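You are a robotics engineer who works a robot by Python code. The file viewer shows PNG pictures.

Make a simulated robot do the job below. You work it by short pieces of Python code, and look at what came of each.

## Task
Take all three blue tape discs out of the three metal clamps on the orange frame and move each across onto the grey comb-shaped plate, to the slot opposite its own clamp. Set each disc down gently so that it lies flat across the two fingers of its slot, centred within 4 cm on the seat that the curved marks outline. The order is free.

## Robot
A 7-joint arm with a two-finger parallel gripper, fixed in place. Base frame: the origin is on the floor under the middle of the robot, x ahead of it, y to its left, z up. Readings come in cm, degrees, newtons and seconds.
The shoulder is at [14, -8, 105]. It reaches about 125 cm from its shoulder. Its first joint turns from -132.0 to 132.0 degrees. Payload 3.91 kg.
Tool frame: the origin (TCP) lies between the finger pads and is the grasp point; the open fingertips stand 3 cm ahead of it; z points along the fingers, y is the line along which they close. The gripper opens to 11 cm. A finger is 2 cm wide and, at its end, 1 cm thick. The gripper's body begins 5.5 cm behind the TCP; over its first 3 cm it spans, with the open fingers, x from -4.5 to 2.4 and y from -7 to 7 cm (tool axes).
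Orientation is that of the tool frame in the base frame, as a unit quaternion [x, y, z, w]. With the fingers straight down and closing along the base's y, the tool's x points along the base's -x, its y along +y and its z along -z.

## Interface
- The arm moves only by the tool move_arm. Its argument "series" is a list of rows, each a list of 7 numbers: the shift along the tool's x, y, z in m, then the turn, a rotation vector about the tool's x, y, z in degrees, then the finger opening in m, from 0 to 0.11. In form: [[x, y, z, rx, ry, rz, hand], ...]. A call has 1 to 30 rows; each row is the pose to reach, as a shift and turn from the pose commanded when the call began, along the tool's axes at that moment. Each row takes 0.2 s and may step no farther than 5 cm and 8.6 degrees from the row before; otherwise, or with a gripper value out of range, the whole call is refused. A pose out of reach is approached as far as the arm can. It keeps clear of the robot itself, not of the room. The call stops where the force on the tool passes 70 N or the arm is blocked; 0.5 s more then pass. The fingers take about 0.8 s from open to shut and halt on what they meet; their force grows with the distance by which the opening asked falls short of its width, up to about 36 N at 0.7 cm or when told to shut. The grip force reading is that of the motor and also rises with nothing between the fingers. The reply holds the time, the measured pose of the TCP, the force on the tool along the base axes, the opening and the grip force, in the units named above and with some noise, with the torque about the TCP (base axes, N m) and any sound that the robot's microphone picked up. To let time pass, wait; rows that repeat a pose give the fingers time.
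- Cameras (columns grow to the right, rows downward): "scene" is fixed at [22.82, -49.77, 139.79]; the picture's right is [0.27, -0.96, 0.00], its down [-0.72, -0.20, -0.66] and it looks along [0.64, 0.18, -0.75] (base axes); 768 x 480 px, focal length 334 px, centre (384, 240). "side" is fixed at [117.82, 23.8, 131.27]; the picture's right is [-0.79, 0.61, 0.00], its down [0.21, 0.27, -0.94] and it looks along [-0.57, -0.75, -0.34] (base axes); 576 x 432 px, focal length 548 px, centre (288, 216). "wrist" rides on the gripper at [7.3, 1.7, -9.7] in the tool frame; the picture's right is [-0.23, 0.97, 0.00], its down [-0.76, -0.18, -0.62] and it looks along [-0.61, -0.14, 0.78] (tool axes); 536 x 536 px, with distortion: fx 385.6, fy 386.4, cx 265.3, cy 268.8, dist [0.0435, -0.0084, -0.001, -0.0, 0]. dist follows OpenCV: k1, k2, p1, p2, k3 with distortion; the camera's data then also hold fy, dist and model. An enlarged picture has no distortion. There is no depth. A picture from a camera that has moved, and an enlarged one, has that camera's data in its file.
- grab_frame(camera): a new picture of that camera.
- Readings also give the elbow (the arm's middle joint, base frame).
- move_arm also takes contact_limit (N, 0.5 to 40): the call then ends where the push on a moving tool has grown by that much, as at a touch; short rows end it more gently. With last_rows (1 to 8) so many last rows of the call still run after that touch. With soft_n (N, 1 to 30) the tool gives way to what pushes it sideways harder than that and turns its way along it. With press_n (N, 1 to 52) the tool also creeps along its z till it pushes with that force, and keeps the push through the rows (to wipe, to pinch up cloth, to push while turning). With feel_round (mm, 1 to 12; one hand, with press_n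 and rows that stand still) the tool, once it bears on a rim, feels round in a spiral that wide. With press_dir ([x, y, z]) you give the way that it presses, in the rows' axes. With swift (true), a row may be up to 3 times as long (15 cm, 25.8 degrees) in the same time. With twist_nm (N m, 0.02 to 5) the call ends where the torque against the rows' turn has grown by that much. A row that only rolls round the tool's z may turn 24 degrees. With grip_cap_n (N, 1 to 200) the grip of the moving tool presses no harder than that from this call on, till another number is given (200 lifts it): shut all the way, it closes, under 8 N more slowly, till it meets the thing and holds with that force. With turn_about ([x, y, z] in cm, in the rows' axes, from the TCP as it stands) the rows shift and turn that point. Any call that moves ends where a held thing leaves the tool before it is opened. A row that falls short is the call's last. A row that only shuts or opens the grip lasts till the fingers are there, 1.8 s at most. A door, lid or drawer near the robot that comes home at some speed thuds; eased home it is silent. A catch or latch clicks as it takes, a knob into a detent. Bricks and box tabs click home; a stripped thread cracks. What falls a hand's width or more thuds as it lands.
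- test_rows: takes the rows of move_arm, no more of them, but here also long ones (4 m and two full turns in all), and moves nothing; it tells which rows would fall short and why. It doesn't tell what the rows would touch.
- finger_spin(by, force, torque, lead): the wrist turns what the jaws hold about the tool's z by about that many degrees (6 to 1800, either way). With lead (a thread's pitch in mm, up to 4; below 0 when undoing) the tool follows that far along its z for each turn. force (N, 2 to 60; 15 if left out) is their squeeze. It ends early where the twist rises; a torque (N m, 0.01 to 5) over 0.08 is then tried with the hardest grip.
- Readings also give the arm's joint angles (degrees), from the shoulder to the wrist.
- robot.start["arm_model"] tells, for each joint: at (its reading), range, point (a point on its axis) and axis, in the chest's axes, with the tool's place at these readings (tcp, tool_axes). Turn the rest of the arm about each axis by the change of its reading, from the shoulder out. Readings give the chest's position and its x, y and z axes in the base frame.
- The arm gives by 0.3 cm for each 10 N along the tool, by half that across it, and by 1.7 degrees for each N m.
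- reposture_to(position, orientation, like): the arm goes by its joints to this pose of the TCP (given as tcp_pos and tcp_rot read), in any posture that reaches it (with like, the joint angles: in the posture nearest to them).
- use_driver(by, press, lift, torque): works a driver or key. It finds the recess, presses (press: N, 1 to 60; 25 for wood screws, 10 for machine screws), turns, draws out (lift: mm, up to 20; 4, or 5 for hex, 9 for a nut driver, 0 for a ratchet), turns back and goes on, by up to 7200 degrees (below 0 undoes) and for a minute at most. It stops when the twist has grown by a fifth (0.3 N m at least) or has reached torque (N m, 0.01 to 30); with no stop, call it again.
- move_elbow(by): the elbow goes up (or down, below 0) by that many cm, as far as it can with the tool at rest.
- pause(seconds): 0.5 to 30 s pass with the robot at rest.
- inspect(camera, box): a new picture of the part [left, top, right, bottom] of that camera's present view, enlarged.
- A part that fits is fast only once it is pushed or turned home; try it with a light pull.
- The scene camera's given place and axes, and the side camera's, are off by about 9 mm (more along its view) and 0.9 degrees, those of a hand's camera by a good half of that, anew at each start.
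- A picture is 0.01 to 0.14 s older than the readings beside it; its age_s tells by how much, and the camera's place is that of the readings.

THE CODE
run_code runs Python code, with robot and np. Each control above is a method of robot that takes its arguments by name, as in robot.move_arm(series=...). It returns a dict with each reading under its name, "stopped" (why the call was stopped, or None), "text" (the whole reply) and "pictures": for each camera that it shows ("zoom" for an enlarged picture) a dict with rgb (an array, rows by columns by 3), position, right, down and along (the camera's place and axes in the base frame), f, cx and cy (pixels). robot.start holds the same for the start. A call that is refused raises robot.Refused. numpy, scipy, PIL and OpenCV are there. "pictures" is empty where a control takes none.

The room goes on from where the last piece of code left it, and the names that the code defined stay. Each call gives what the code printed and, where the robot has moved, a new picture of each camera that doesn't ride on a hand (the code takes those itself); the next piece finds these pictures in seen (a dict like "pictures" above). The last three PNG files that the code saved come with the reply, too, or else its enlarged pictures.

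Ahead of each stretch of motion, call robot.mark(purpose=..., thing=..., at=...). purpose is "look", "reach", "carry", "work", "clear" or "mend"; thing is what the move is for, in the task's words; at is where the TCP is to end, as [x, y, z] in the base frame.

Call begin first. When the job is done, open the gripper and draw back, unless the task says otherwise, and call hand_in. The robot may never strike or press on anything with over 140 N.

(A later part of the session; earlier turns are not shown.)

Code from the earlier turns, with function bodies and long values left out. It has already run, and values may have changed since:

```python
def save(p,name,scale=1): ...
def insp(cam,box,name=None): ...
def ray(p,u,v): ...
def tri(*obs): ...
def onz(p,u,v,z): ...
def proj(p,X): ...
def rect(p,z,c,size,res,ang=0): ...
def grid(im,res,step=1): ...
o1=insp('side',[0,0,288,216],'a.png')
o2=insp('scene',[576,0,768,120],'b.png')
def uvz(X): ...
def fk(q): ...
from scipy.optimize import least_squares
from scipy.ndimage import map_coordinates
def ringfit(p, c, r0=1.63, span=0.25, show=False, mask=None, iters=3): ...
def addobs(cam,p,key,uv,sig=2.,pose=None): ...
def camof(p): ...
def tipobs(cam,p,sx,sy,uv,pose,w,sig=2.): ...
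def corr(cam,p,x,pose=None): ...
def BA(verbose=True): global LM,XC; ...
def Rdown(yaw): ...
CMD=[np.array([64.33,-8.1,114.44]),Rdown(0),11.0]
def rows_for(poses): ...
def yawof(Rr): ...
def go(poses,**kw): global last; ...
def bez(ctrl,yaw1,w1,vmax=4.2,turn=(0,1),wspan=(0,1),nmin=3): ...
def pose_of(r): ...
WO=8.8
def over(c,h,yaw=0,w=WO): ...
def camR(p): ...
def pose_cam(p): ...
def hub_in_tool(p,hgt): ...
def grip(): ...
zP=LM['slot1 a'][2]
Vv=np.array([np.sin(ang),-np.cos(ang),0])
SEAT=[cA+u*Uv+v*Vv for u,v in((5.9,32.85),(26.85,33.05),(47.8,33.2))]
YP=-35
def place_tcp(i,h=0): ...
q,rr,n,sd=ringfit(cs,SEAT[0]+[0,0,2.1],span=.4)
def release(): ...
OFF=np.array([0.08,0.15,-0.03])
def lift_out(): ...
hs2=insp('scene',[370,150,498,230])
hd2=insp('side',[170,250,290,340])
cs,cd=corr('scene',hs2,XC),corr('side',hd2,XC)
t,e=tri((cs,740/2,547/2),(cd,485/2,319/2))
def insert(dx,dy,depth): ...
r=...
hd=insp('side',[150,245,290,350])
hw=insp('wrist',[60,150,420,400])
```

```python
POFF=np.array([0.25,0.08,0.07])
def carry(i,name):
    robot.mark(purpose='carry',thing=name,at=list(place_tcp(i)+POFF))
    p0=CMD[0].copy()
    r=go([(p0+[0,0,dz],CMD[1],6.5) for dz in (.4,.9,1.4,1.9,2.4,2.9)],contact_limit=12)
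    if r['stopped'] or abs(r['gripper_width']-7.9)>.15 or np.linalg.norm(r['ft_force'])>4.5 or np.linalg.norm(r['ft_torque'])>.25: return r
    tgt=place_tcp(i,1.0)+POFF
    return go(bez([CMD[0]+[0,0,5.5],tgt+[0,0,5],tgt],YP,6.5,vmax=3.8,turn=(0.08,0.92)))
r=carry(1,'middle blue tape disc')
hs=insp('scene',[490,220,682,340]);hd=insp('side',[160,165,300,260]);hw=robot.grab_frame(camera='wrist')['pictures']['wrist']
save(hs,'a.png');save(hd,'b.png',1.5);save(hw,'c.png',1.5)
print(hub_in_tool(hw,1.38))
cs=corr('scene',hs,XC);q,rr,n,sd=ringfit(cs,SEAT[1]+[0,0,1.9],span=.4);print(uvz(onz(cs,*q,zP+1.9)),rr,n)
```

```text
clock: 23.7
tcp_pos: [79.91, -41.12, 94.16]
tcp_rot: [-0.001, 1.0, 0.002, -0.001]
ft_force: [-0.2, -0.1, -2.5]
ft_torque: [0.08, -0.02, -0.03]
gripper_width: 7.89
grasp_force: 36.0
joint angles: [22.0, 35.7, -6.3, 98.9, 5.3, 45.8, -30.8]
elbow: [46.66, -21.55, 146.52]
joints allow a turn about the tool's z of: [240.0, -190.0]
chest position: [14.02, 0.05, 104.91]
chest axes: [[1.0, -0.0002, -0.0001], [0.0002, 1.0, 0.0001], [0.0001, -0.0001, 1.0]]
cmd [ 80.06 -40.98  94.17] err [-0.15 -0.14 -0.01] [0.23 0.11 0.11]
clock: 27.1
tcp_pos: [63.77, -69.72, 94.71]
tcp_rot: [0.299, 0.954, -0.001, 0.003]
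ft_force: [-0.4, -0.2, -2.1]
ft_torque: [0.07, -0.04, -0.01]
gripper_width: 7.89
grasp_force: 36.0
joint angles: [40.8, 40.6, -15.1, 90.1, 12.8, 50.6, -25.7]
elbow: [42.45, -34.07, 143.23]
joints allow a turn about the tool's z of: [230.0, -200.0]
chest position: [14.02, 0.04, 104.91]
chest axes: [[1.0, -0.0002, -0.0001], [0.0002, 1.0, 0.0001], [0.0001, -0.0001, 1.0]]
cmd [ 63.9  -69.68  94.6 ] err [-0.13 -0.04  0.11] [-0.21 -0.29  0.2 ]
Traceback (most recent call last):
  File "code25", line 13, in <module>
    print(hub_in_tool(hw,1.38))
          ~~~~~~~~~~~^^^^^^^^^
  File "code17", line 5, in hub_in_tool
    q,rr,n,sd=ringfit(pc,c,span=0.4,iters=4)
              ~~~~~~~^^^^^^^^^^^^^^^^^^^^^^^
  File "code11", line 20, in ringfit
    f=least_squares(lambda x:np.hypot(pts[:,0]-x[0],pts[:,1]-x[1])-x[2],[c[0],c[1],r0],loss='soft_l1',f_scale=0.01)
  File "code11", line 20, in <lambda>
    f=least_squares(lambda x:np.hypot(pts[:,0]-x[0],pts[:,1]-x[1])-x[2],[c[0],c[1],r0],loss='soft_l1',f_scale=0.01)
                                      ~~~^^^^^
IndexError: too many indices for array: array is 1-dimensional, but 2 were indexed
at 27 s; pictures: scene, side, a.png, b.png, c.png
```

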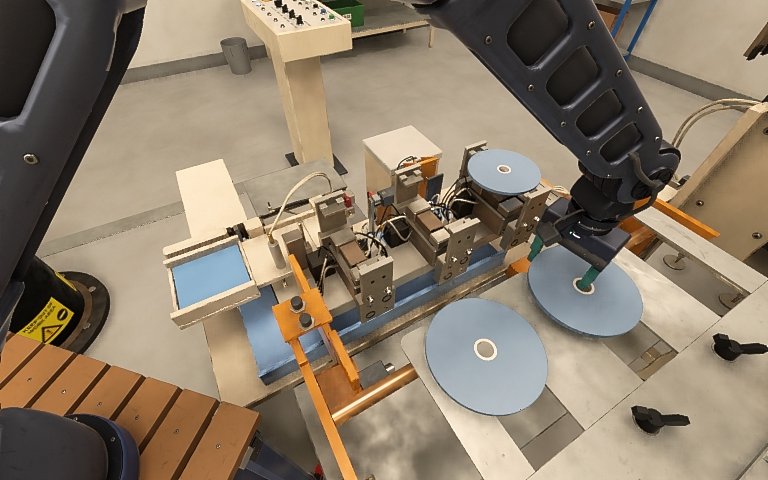

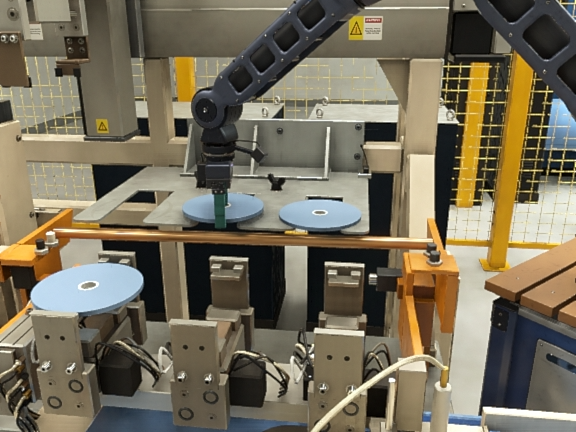

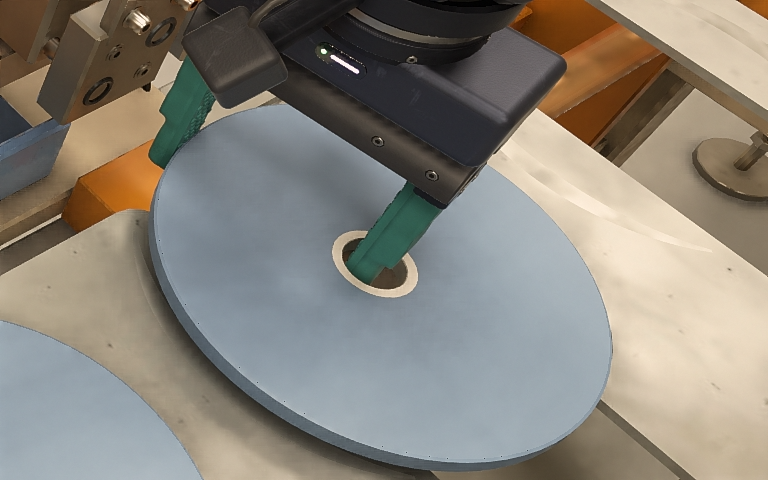

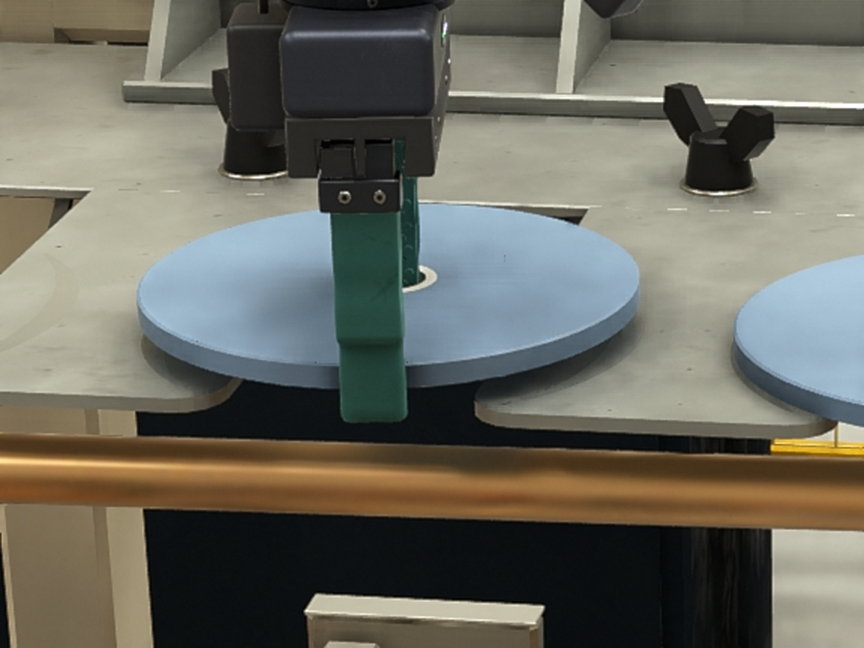

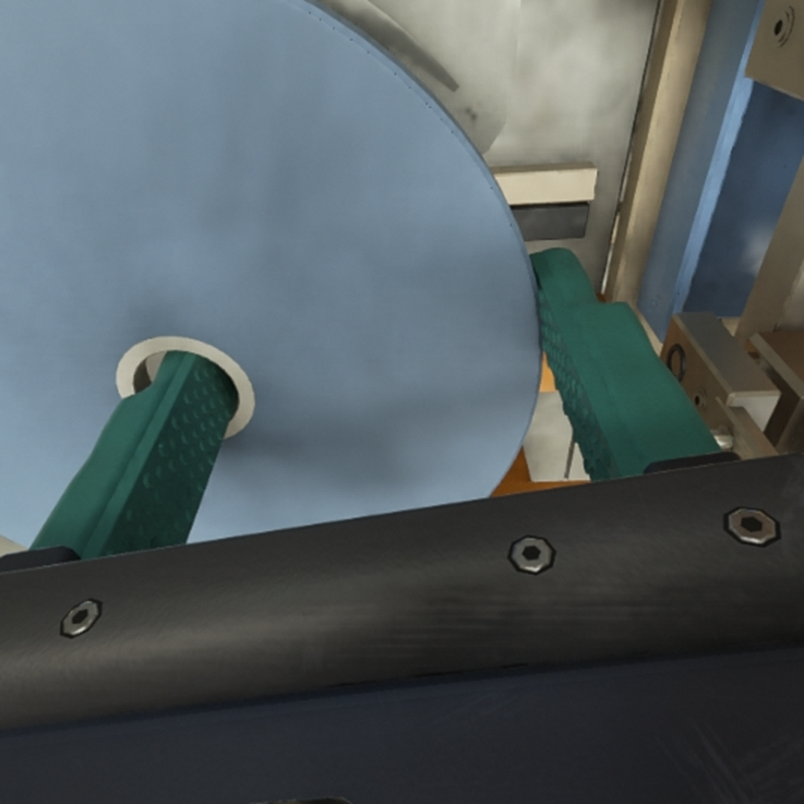

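```python
def ringfit(p,c,r0=1.63,span=0.25,iters=3):
    im=np.asarray(p['rgb']).astype(float);c=np.array(c,float)
    for it in range(iters):
        pts=[]
        for a in np.radians(np.arange(0,360,4)):
            rr=np.linspace(r0-span,r0+span,51);d=np.array([np.cos(a),np.sin(a),0])
            q=proj(p,c+rr[:,None]*d)
            if q.min()<1 or q[:,0].max()>im.shape[1]-2 or q[:,1].max()>im.shape[0]-2: continue
            s=np.stack([map_coordinates(im[...,k],[q[:,1]-.5,q[:,0]-.5],order=1) for k in range(3)],1)
            g=np.convolve(-np.gradient(s[:,0]),np.ones(5)/5,'same');i=np.argmax(g[6:-6])+6
            inn=s[max(i-10,0)];out=s[min(i+10,50)]
            if inn[0]<130 or out[2]-out[0]<10 or out[2]<out[1] or out[0]<70 or inn[0]-out[0]<20: continue
            w=np.clip(g[i-5:i+6],0,None);pts.append(c+(rr[i-5:i+6]@w/w.sum())*d)
        if len(pts)<8: return proj(p,c)[0],r0,0,9.
        pts=np.array(pts)
        f=least_squares(lambda x:np.hypot(pts[:,0]-x[0],pts[:,1]-x[1])-x[2],[c[0],c[1],r0],loss='soft_l1',f_scale=0.01)
        c[:2]=f.x[:2];r0=f.x[2]
    return proj(p,c)[0],r0,len(pts),np.std(f.fun)
print(hub_in_tool(hw,1.38))
cs=corr('scene',hs,XC);q,rr,n,sd=ringfit(cs,SEAT[1]+[0,0,1.9],span=.4);print(uvz(onz(cs,*q,zP+1.9)),rr,n)
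def setdown(name):
    p0=CMD[0].copy()
    r=go([(p0+[0,0,-dz],CMD[1],6.5) for dz in (.3,.55,.75,.9,1.05,1.2,1.35,1.5,1.65)],contact_limit=3)
    z=fk(r['joint angles'])[0][2];print('z',z)
    if r['stopped'] and z<94.0:
        CMD[0]=np.array([p0[0],p0[1],z])
        robot.mark(purpose='clear',thing=name,at=list(CMD[0]+[0,0,3]))
        r=release()
    return r
r=setdown('middle blue tape disc')
hd=insp('side',[160,165,300,260]);save(hd,'b.png',1.5)
hw=insp('wrist',[60,150,420,400]);save(hw,'c.png',1.5)
print(hub_in_tool(hw,1.3))
```

```text
(array([-0.  , -4.68,  1.38]), array([-0.01, -4.69,  1.38]), np.float64(1.635), 57, np.float64(0.004))
[26.9  33.18 93.18] 1.660226743242025 71
clock: 28.8
tcp_pos: [63.88, -69.77, 93.82]
tcp_rot: [0.299, 0.954, -0.001, 0.002]
ft_force: [-0.5, 0.5, -0.7]
ft_torque: [0.09, -0.01, -0.01]
gripper_width: 7.89
grasp_force: 36.1
joint angles: [40.9, 41.3, -14.9, 90.1, 12.9, 50.1, -25.7]
elbow: [42.75, -34.43, 142.91]
joints allow a turn about the tool's z of: [230.0, -200.0]
chest position: [14.02, 0.04, 104.91]
chest axes: [[1.0, -0.0002, -0.0001], [0.0002, 1.0, 0.0001], [0.0001, -0.0001, 1.0]]
stopped in row 6: the force on the tool changed by as much as was asked; the commanded pose now lies on the row's line, as far along as the tool got
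cmd [ 63.9  -69.68  92.95] err [-0.02 -0.09  0.87] [-0.18 -0.18  0.2 ]
z 93.67216207722858
clock: 29.6
tcp_pos: [63.99, -69.81, 93.63]
tcp_rot: [0.299, 0.954, -0.001, 0.002]
ft_force: [0.1, 0.2, 0.1]
ft_torque: [-0.02, 0.03, 0.0]
gripper_width: 8.38
grasp_force: 0.1
joint angles: [40.9, 41.4, -14.9, 90.1, 12.8, 50.0, -25.7]
elbow: [42.9, -34.45, 142.75]
joints allow a turn about the tool's z of: [230.0, -200.0]
chest position: [14.02, 0.05, 104.91]
chest axes: [[1.0, -0.0002, -0.0001], [0.0002, 1.0, 0.0001], [0.0001, -0.0001, 1.0]]
cmd [ 63.9  -69.68  93.57] err [ 0.09 -0.13  0.06] [-0.18 -0.18  0.2 ]
(array([-0.01, -4.88,  1.3 ]), array([-0.03, -4.89,  1.32]), np.float64(1.632), 53, np.float64(0.004))
at 30 s; pictures: scene, side, b.png, c.png
```

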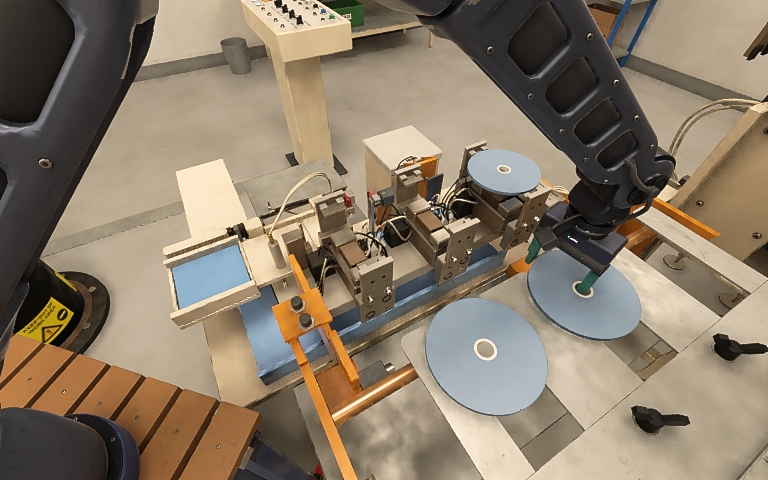

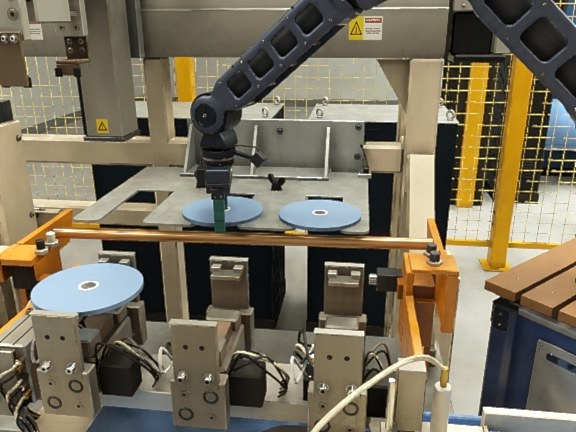

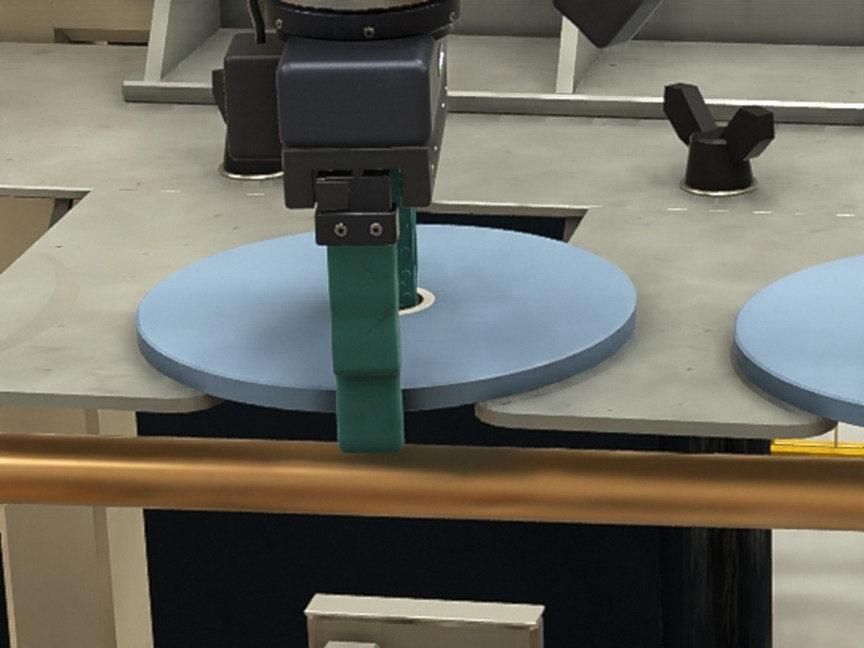

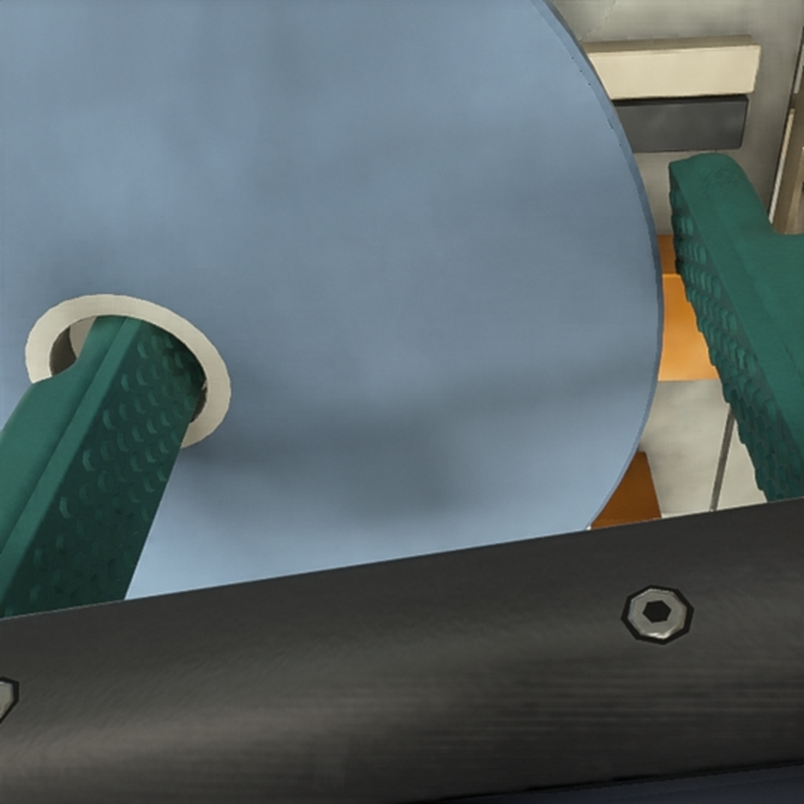

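```python
def lift_out(dy=0):
    p0=CMD[0]+CMD[1].apply([0,dy,0])
    return go([(p0+[0,0,dz],CMD[1],8.4) for dz in (.5,1.3,2.2,3.1)])
OFF=np.array([0.24,0.25,-0.03])
r=lift_out(-0.12)
if not r['stopped'] and r['ft_force'][2]>-1.3:
    tgt=over(LM['C']+OFF,1.5)
    robot.mark(purpose='reach',thing='farthest blue tape disc',at=list(over(LM['C']+OFF,-1.6)))
    r=go(bez([CMD[0]+[0,0,4],tgt+[0,0,7],tgt],0,WO,turn=(0.05,0.9),wspan=(0.1,0.12)))
hs2=insp('scene',[440,125,568,205]);hd2=insp('side',[35,240,155,330]);hw=insp('wrist',[85,160,205,280])
print(hub_in_tool(hw,4.5))
hw=robot.grab_frame(camera='wrist')['pictures']['wrist']
save(hs2,'a.png',2);save(hd2,'b.png',2);save(hw,'c.png',1.5)
```

```text
clock: 30.9
tcp_pos: [63.83, -69.85, 96.64]
tcp_rot: [0.3, 0.954, 0.0, 0.002]
ft_force: [0.6, -0.3, 0.3]
ft_torque: [-0.01, 0.01, -0.02]
gripper_width: 8.38
grasp_force: 0.0
joint angles: [40.7, 39.5, -15.3, 89.4, 12.3, 52.6, -25.3]
elbow: [42.03, -33.7, 143.86]
joints allow a turn about the tool's z of: [230.0, -200.0]
chest position: [14.02, 0.05, 104.91]
chest axes: [[1.0, -0.0002, -0.0001], [0.0002, 1.0, 0.0001], [0.0001, -0.0001, 1.0]]
cmd [ 63.84 -69.78  96.67] err [-0.01 -0.07 -0.03] [-0.07 -0.22  0.09]
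clock: 33.8
tcp_pos: [95.01, -55.7, 94.5]
tcp_rot: [0.0, 1.0, 0.0, 0.001]
ft_force: [0.4, -0.2, -0.1]
ft_torque: [0.01, -0.01, 0.02]
gripper_width: 8.76
grasp_force: 0.1
joint angles: [27.7, 55.3, -5.7, 60.1, 5.2, 64.7, -33.2]
elbow: [55.52, -30.51, 132.02]
joints allow a turn about the tool's z of: [230.0, -160.0]
chest position: [14.02, 0.05, 104.91]
chest axes: [[1.0, -0.0002, -0.0001], [0.0002, 1.0, 0.0001], [0.0001, -0.0001, 1.0]]
cmd [ 95.07 -55.5   94.39] err [-0.06 -0.2   0.11] [ 0.   -0.11  0.  ]
(array([-0.01, -4.74,  4.5 ]), array([-0.03, -4.76,  4.54]), np.float64(1.63), 69, np.float64(0.005))
at 34 s; pictures: scene, side, a.png, b.png, c.png
```

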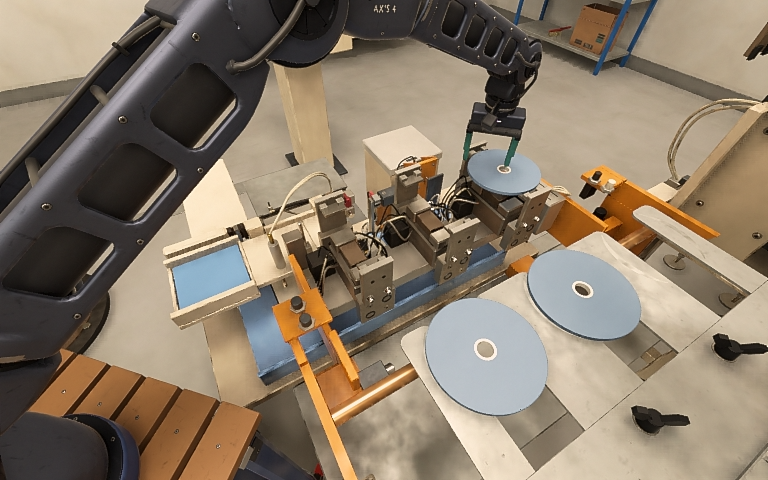

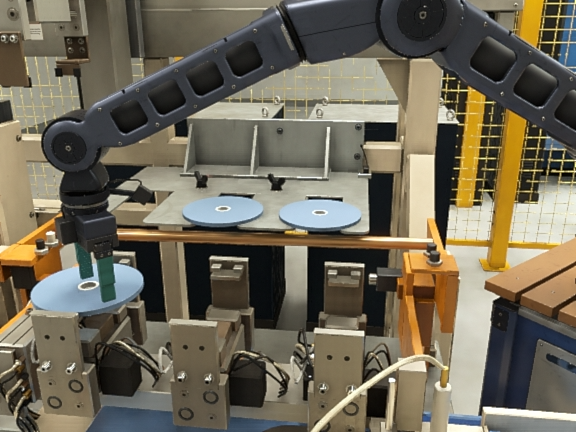

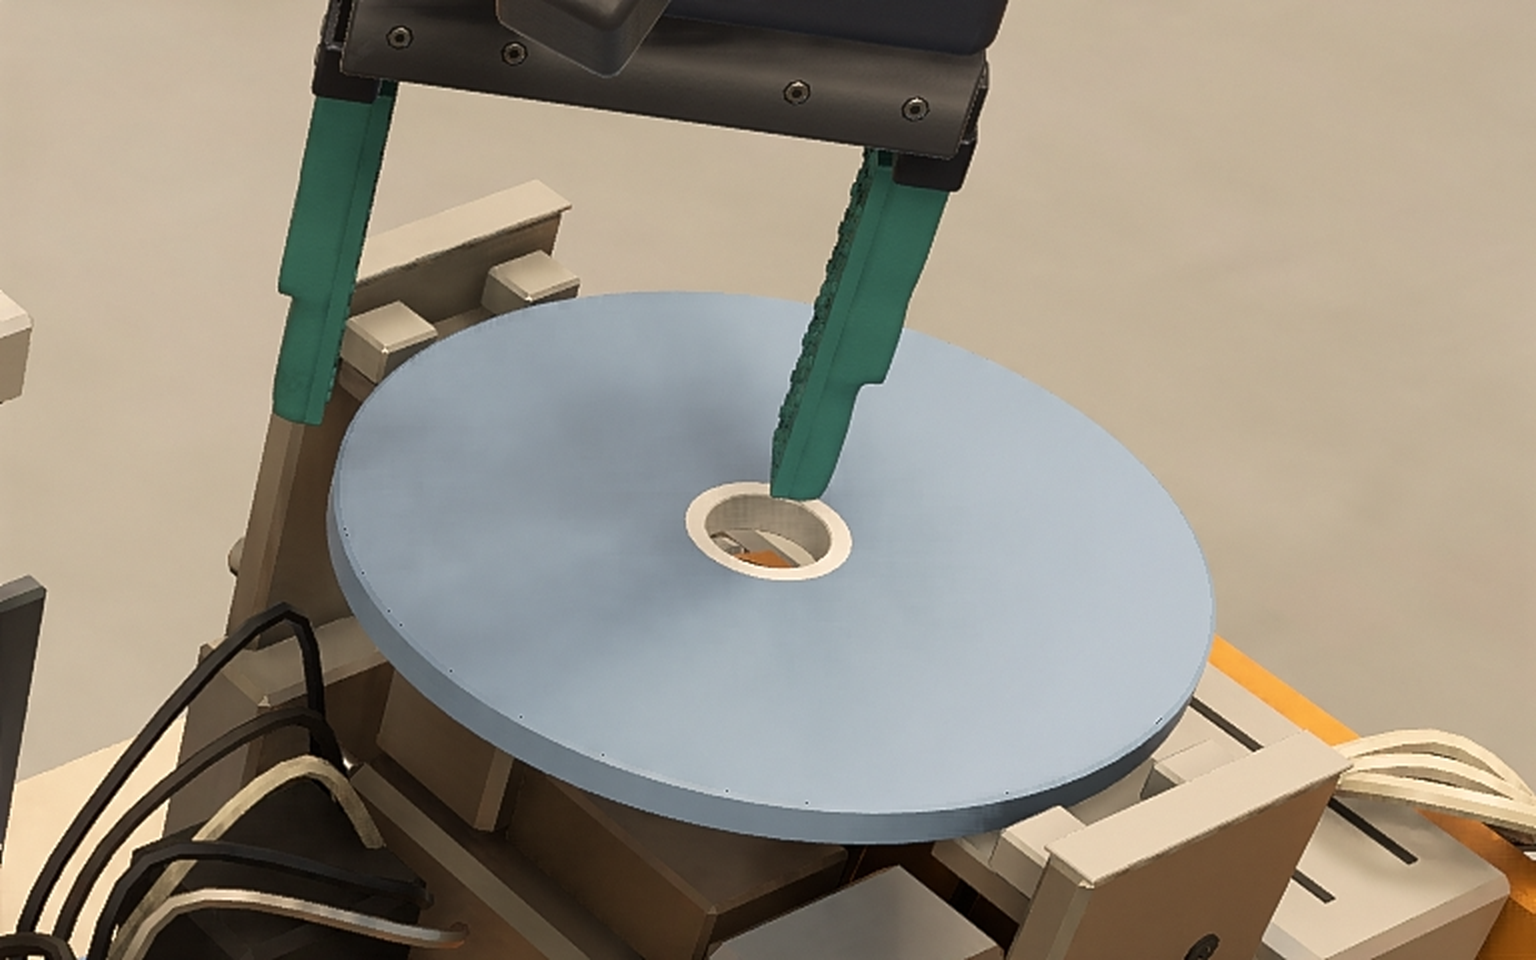

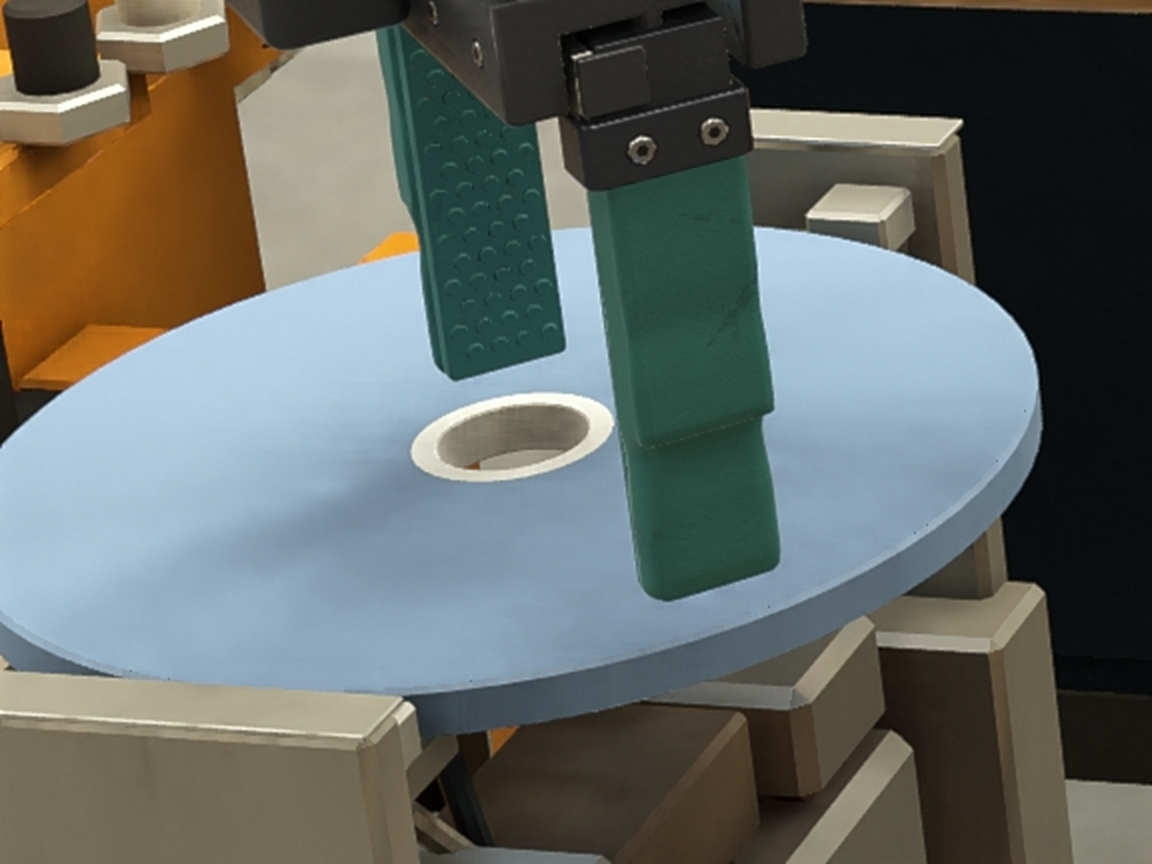

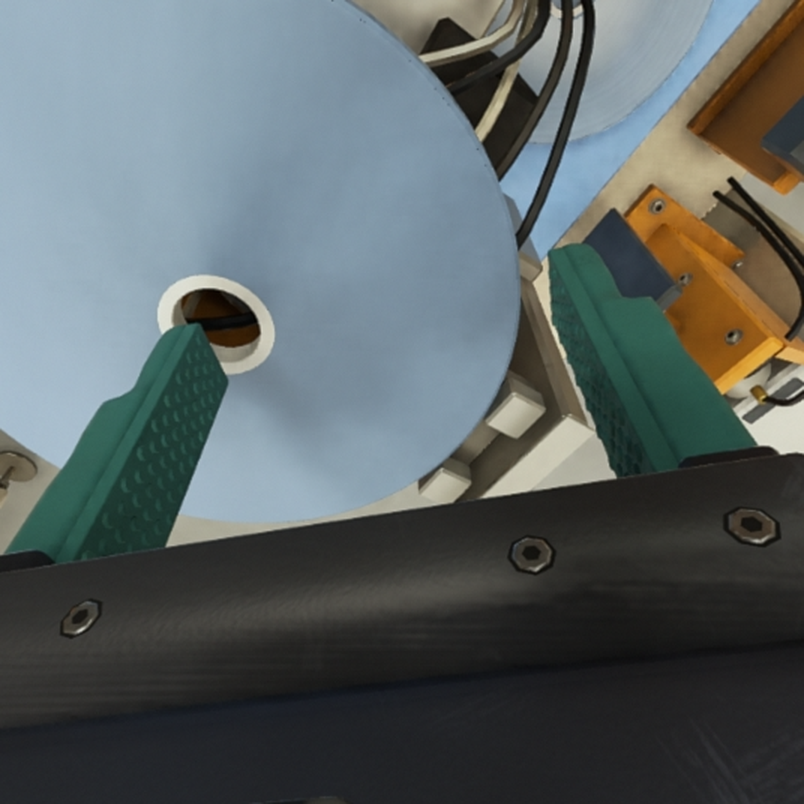

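```python
def grip(sh=0.27):
    p0=CMD[0].copy();d=CMD[1].apply([0,-1,0])
    return go([(p0+d*s*sh,CMD[1],w) for s,w in((0,8.35),(.5,7.9),(1,7.0),(1,6.5))])
r=insert(0.02,0.13,3.12)
if not r['stopped']:
    r=grip(0.2)
hw=insp('wrist',[60,150,420,400]);save(hw,'c.png',1.2)
print(hub_in_tool(hw,1.38))
k1=insp('scene',[690,10,768,74]);k2=insp('side',[0,0,128,96]);save(k1,'a.png');save(k2,'b.png',1.5)
c1,c2=corr('side',o1,XC),corr('scene',o2,XC)
for q in [(60,174),(116,152),(155,152)]:
    X,e=tri((c2,690,241),(c1,*q));print(q,uvz(X),e)
for q in [(160,150),(178,122),(176,70),(140,42)]:
    o,d=ray(c1,*q)
    for v in (25,30,35,40,45):
        X=o+d*((v-uvz(o)[1])/(d@Vv));print(q,uvz(X),proj(corr('scene',robot.start['pictures']['scene'],XC),X))
```

```text
clock: 35.7
tcp_pos: [95.07, -55.5, 91.46]
tcp_rot: [0.0, 1.0, 0.0, 0.002]
ft_force: [-1.3, 0.2, 0.9]
ft_torque: [0.0, -0.01, 0.0]
gripper_width: 8.76
grasp_force: 0.1
joint angles: [27.7, 56.7, -5.5, 60.9, 5.3, 62.5, -33.2]
elbow: [55.95, -30.41, 131.03]
joints allow a turn about the tool's z of: [230.0, -160.0]
chest position: [14.02, 0.05, 104.91]
chest axes: [[1.0, -0.0002, -0.0001], [0.0002, 1.0, 0.0001], [0.0001, -0.0001, 1.0]]
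cmd [ 95.09 -55.37  91.27] err [-0.02 -0.13  0.19] [ 0.   -0.23  0.  ]
clock: 37.6
tcp_pos: [95.06, -55.68, 91.42]
tcp_rot: [0.001, 1.0, 0.0, 0.002]
ft_force: [-0.4, 1.4, 2.4]
ft_torque: [0.27, -0.27, 0.07]
gripper_width: 7.89
grasp_force: 33.3
joint angles: [27.8, 56.8, -5.5, 60.8, 5.3, 62.5, -33.2]
elbow: [56.05, -30.62, 130.91]
joints allow a turn about the tool's z of: [230.0, -160.0]
chest position: [14.02, 0.05, 104.91]
chest axes: [[1.0, -0.0002, -0.0001], [0.0002, 1.0, 0.0001], [0.0001, -0.0001, 1.0]]
cmd [ 95.09 -55.57  91.27] err [-0.03 -0.11  0.15] [ 0.   -0.23 -0.11]
(array([ 0.05, -4.63,  1.38]), array([-0.02, -4.7 ,  1.49]), np.float64(1.619), 62, np.float64(0.004))
(60, 174) [ 60.84  23.43 119.06] [0.02 0.02]
(116, 152) [ 55.53  24.79 120.74] [0.29 0.29]
(155, 152) [ 52.16  25.63 121.14] [0.19 0.19]
(160, 150) [ 51.25  25.   121.21] [[739.51  60.85]]
(160, 150) [ 53.85  30.   120.7 ] [[786.83  73.72]]
(160, 150) [ 56.44  35.   120.19] [[837.62  87.53]]
(160, 150) [ 59.03  40.   119.67] [[892.28 102.39]]
(160, 150) [ 61.62  45.   119.16] [[951.27 118.43]]
(178, 122) [ 49.1   25.   123.78] [[746.72  43.49]]
(178, 122) [ 51.58  30.   123.4 ] [[797.77  55.59]]
(178, 122) [ 54.07  35.   123.02] [[853.17  68.72]]
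(178, 122) [ 56.55  40.   122.63] [[913.48  83.02]]
(178, 122) [ 59.03  45.   122.25] [[979.4   98.64]]
(176, 70) [ 48.65  25.   128.43] [[775.9    2.35]]
(176, 70) [ 51.11  30.   128.27] [[834.9   11.47]]
(176, 70) [ 53.58  35.   128.12] [[900.04  21.54]]
(176, 70) [ 56.04  40.   127.96] [[972.31  32.72]]
(176, 70) [ 58.5   45.   127.81] [[1052.95   45.19]]
(140, 42) [ 51.8   25.   130.88] [[806.45 -25.69]]
(140, 42) [ 54.42  30.   130.85] [[869.91 -19.27]]
(140, 42) [ 57.04  35.   130.82] [[940.26 -12.15]]
(140, 42) [ 59.66  40.   130.78] [[1018.69   -4.21]]
(140, 42) [ 62.27  45.   130.75] [[1106.66    4.7 ]]
at 38 s; pictures: scene, side, c.png, a.png, b.png
```

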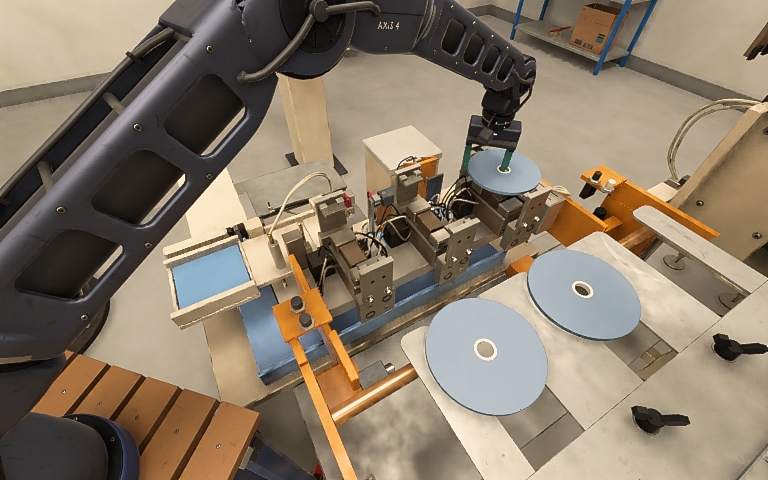

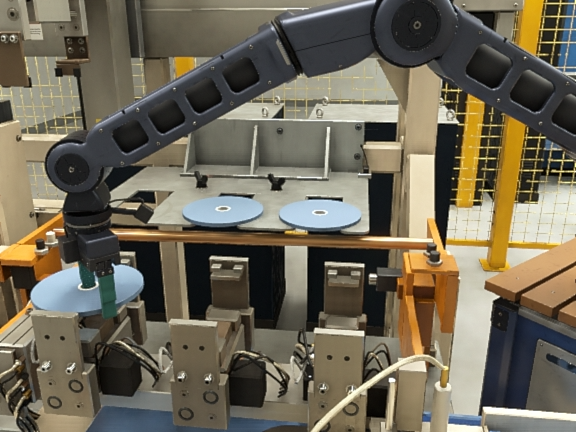

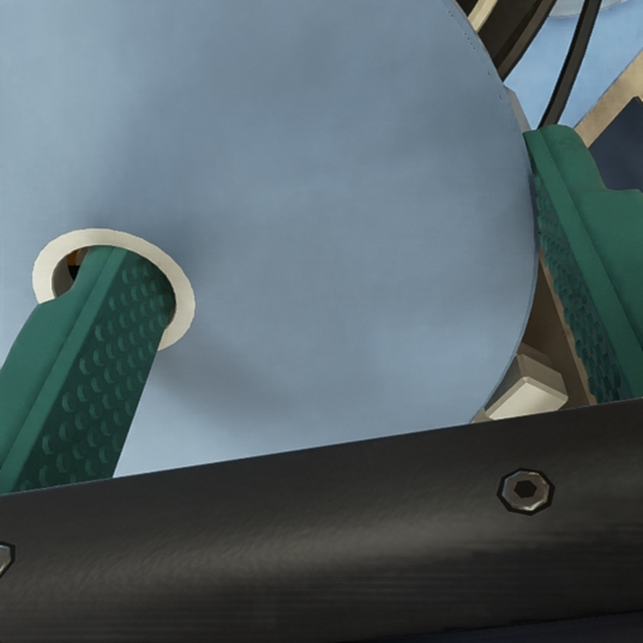

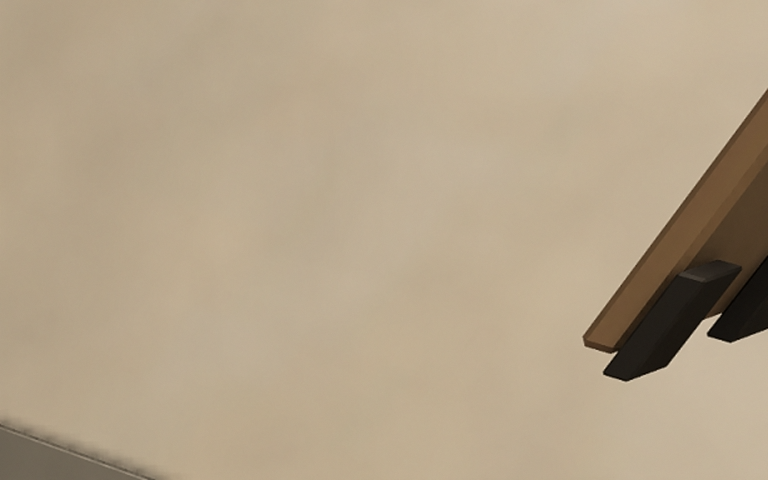

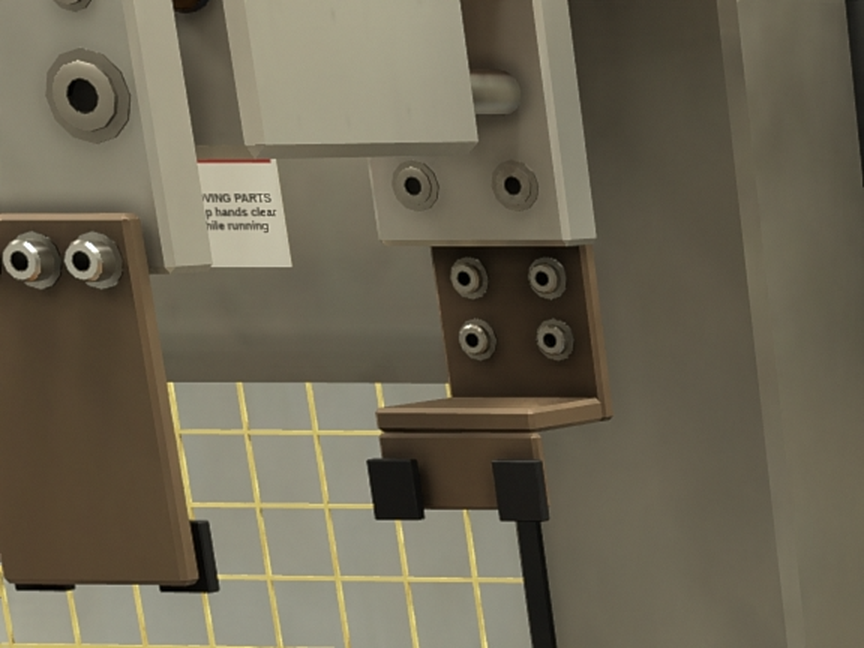

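```python
POFF=np.array([0.3,0.25,0.1])
r=carry(2,'farthest blue tape disc')
hs=insp('scene',[570,180,730,280]);hd=insp('side',[65,160,205,255]);hw=robot.grab_frame(camera='wrist')['pictures']['wrist']
save(hs,'a.png');save(hd,'b.png',1.5);save(hw,'c.png',1.5)
print(hub_in_tool(hw,1.45))
cs=corr('scene',hs,XC);q,rr,n,sd=ringfit(cs,SEAT[2]+[0,0,1.9],span=.4);print(uvz(onz(cs,*q,zP+1.9)),rr,n)
```

```text
clock: 39.3
tcp_pos: [95.09, -55.79, 94.21]
tcp_rot: [0.001, 1.0, 0.002, 0.001]
ft_force: [0.0, 0.2, -1.8]
ft_torque: [0.09, 0.01, 0.0]
gripper_width: 7.89
grasp_force: 33.2
joint angles: [27.9, 55.5, -5.5, 59.9, 5.2, 64.8, -33.2]
elbow: [55.6, -30.35, 132.04]
joints allow a turn about the tool's z of: [230.0, -160.0]
chest position: [14.02, 0.04, 104.91]
chest axes: [[1.0, -0.0002, -0.0001], [0.0002, 1.0, 0.0001], [0.0001, -0.0001, 1.0]]
cmd [ 95.09 -55.57  94.17] err [ 0.   -0.22  0.04] [ 0.23 -0.11 -0.11]
clock: 42.4
tcp_pos: [78.69, -84.52, 94.69]
tcp_rot: [0.301, 0.954, -0.003, 0.0]
ft_force: [0.8, 0.0, -2.2]
ft_torque: [0.08, -0.04, 0.0]
gripper_width: 7.89
grasp_force: 33.0
joint angles: [45.8, 65.1, -11.8, 40.5, 10.8, 75.1, -18.6]
elbow: [48.93, -45.04, 123.87]
joints allow a turn about the tool's z of: [200.0, -160.0]
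chest position: [14.02, 0.04, 104.91]
chest axes: [[1.0, -0.0002, -0.0001], [0.0002, 1.0, 0.0002], [0.0001, -0.0002, 1.0]]
cmd [ 78.7  -84.39  94.63] err [-0.01 -0.13  0.06] [-0.33  0.1  -0.02]
(array([ 0.  , -4.68,  1.45]), array([-0.02, -4.69,  1.48]), np.float64(1.631), 61, np.float64(0.006))
[47.97 33.33 93.18] 1.6590150135644535 59
at 42 s; pictures: scene, side, a.png, b.png, c.png
```

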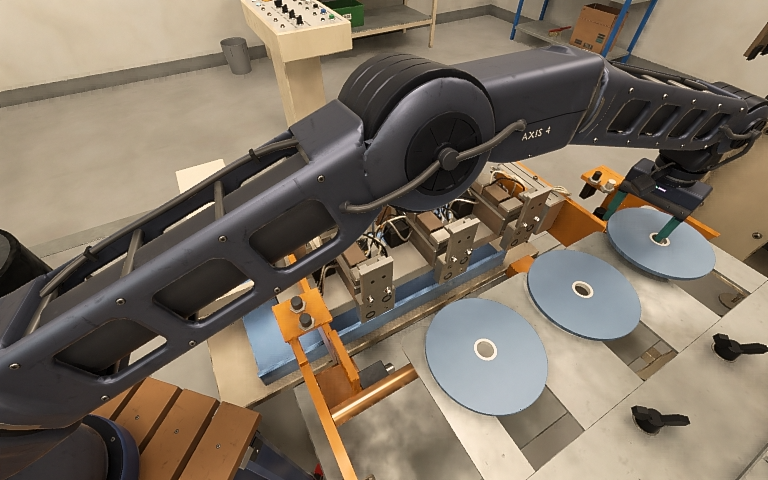

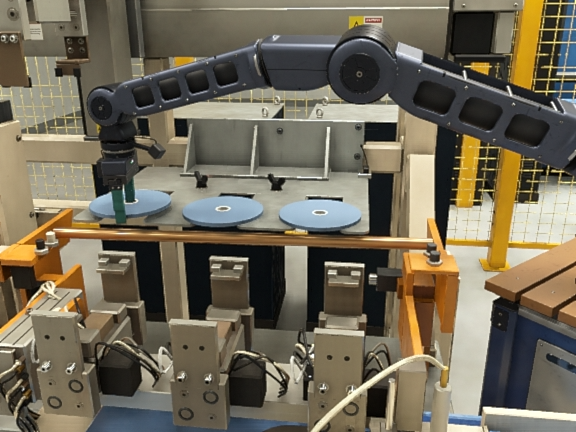

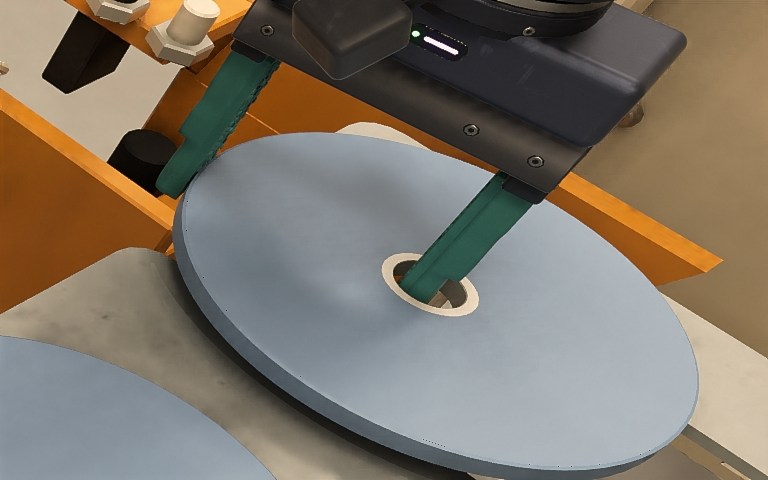

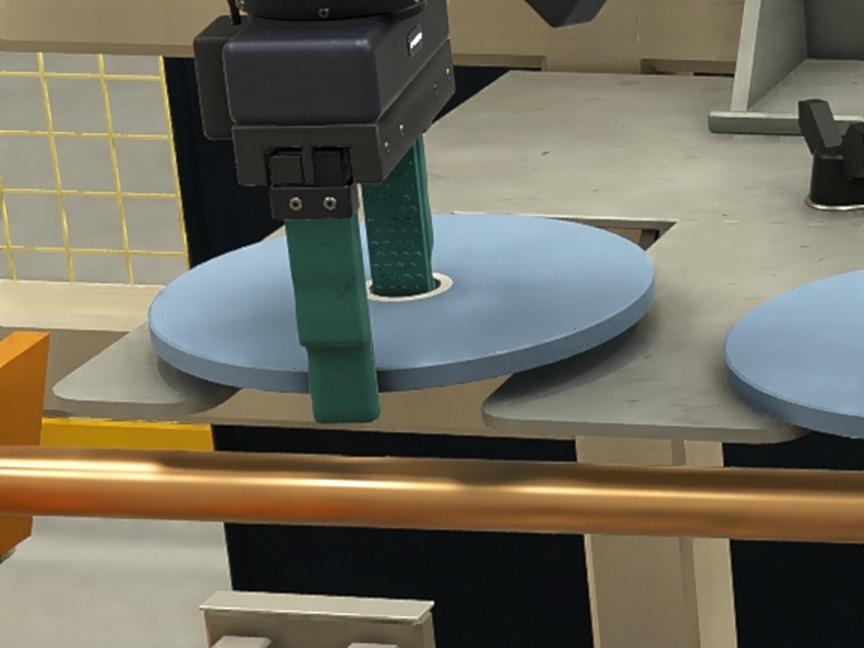

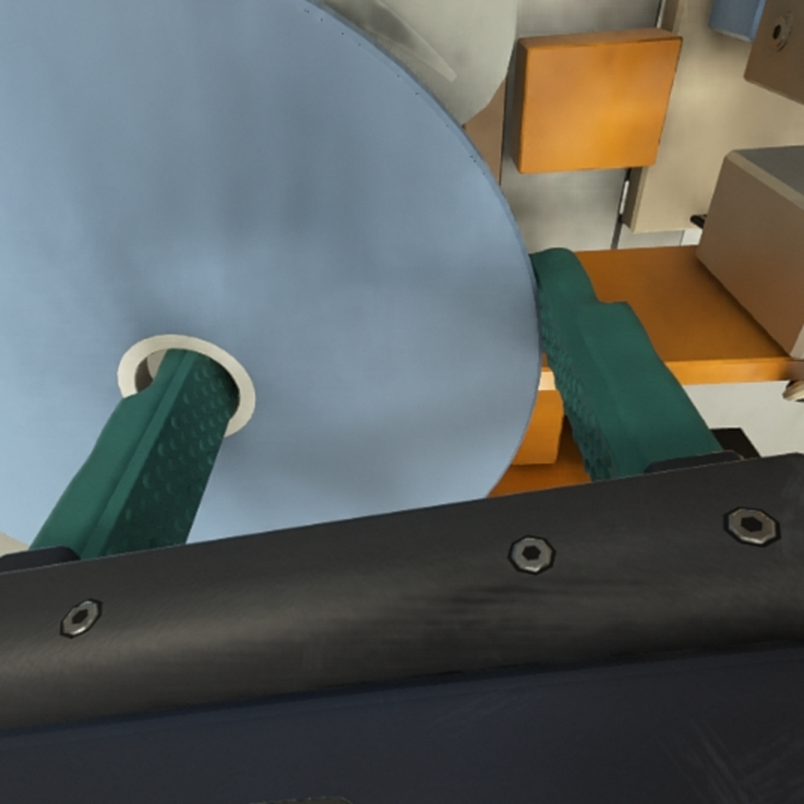

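```python
r=setdown('farthest blue tape disc')
hd=insp('side',[65,160,205,255]);save(hd,'b.png',1.5)
hw=insp('wrist',[60,150,420,400]);save(hw,'c.png',1.5)
ht=hub_in_tool(hw,1.38);print(ht)
```

```text
clock: 44.3
tcp_pos: [78.72, -84.48, 93.87]
tcp_rot: [0.301, 0.954, -0.003, 0.0]
ft_force: [0.1, 0.7, -0.4]
ft_torque: [0.05, -0.09, 0.0]
gripper_width: 7.89
grasp_force: 33.3
joint angles: [45.9, 65.4, -11.7, 40.8, 10.9, 74.4, -18.6]
elbow: [49.01, -45.43, 123.59]
joints allow a turn about the tool's z of: [200.0, -160.0]
chest position: [14.02, 0.04, 104.91]
chest axes: [[1.0, -0.0002, -0.0001], [0.0002, 1.0, 0.0001], [0.0001, -0.0001, 1.0]]
stopped in row 7: the force on the tool changed by as much as was asked; the commanded pose now lies on the row's line, as far along as the tool got
cmd [ 78.7  -84.39  92.98] err [ 0.02 -0.09  0.89] [-0.33  0.1  -0.02]
z 93.90338349270058
clock: 45.4
tcp_pos: [78.62, -84.53, 93.75]
tcp_rot: [0.301, 0.954, -0.003, 0.0]
ft_force: [1.3, 0.4, -0.3]
ft_torque: [-0.03, 0.0, 0.0]
gripper_width: 8.39
grasp_force: 0.0
joint angles: [45.8, 65.4, -11.7, 41.0, 10.9, 74.3, -18.6]
elbow: [48.83, -45.18, 123.38]
joints allow a turn about the tool's z of: [200.0, -160.0]
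chest position: [14.02, 0.05, 104.91]
chest axes: [[1.0, -0.0002, -0.0001], [0.0002, 1.0, 0.0001], [0.0001, -0.0001, 1.0]]
cmd [ 78.7  -84.39  93.8 ] err [-0.08 -0.14 -0.05] [-0.33  0.1  -0.02]
(array([ 0.04, -4.84,  1.38]), array([-0.02, -4.89,  1.46]), np.float64(1.623), 62, np.float64(0.004))
at 45 s; pictures: scene, side, b.png, c.png
```

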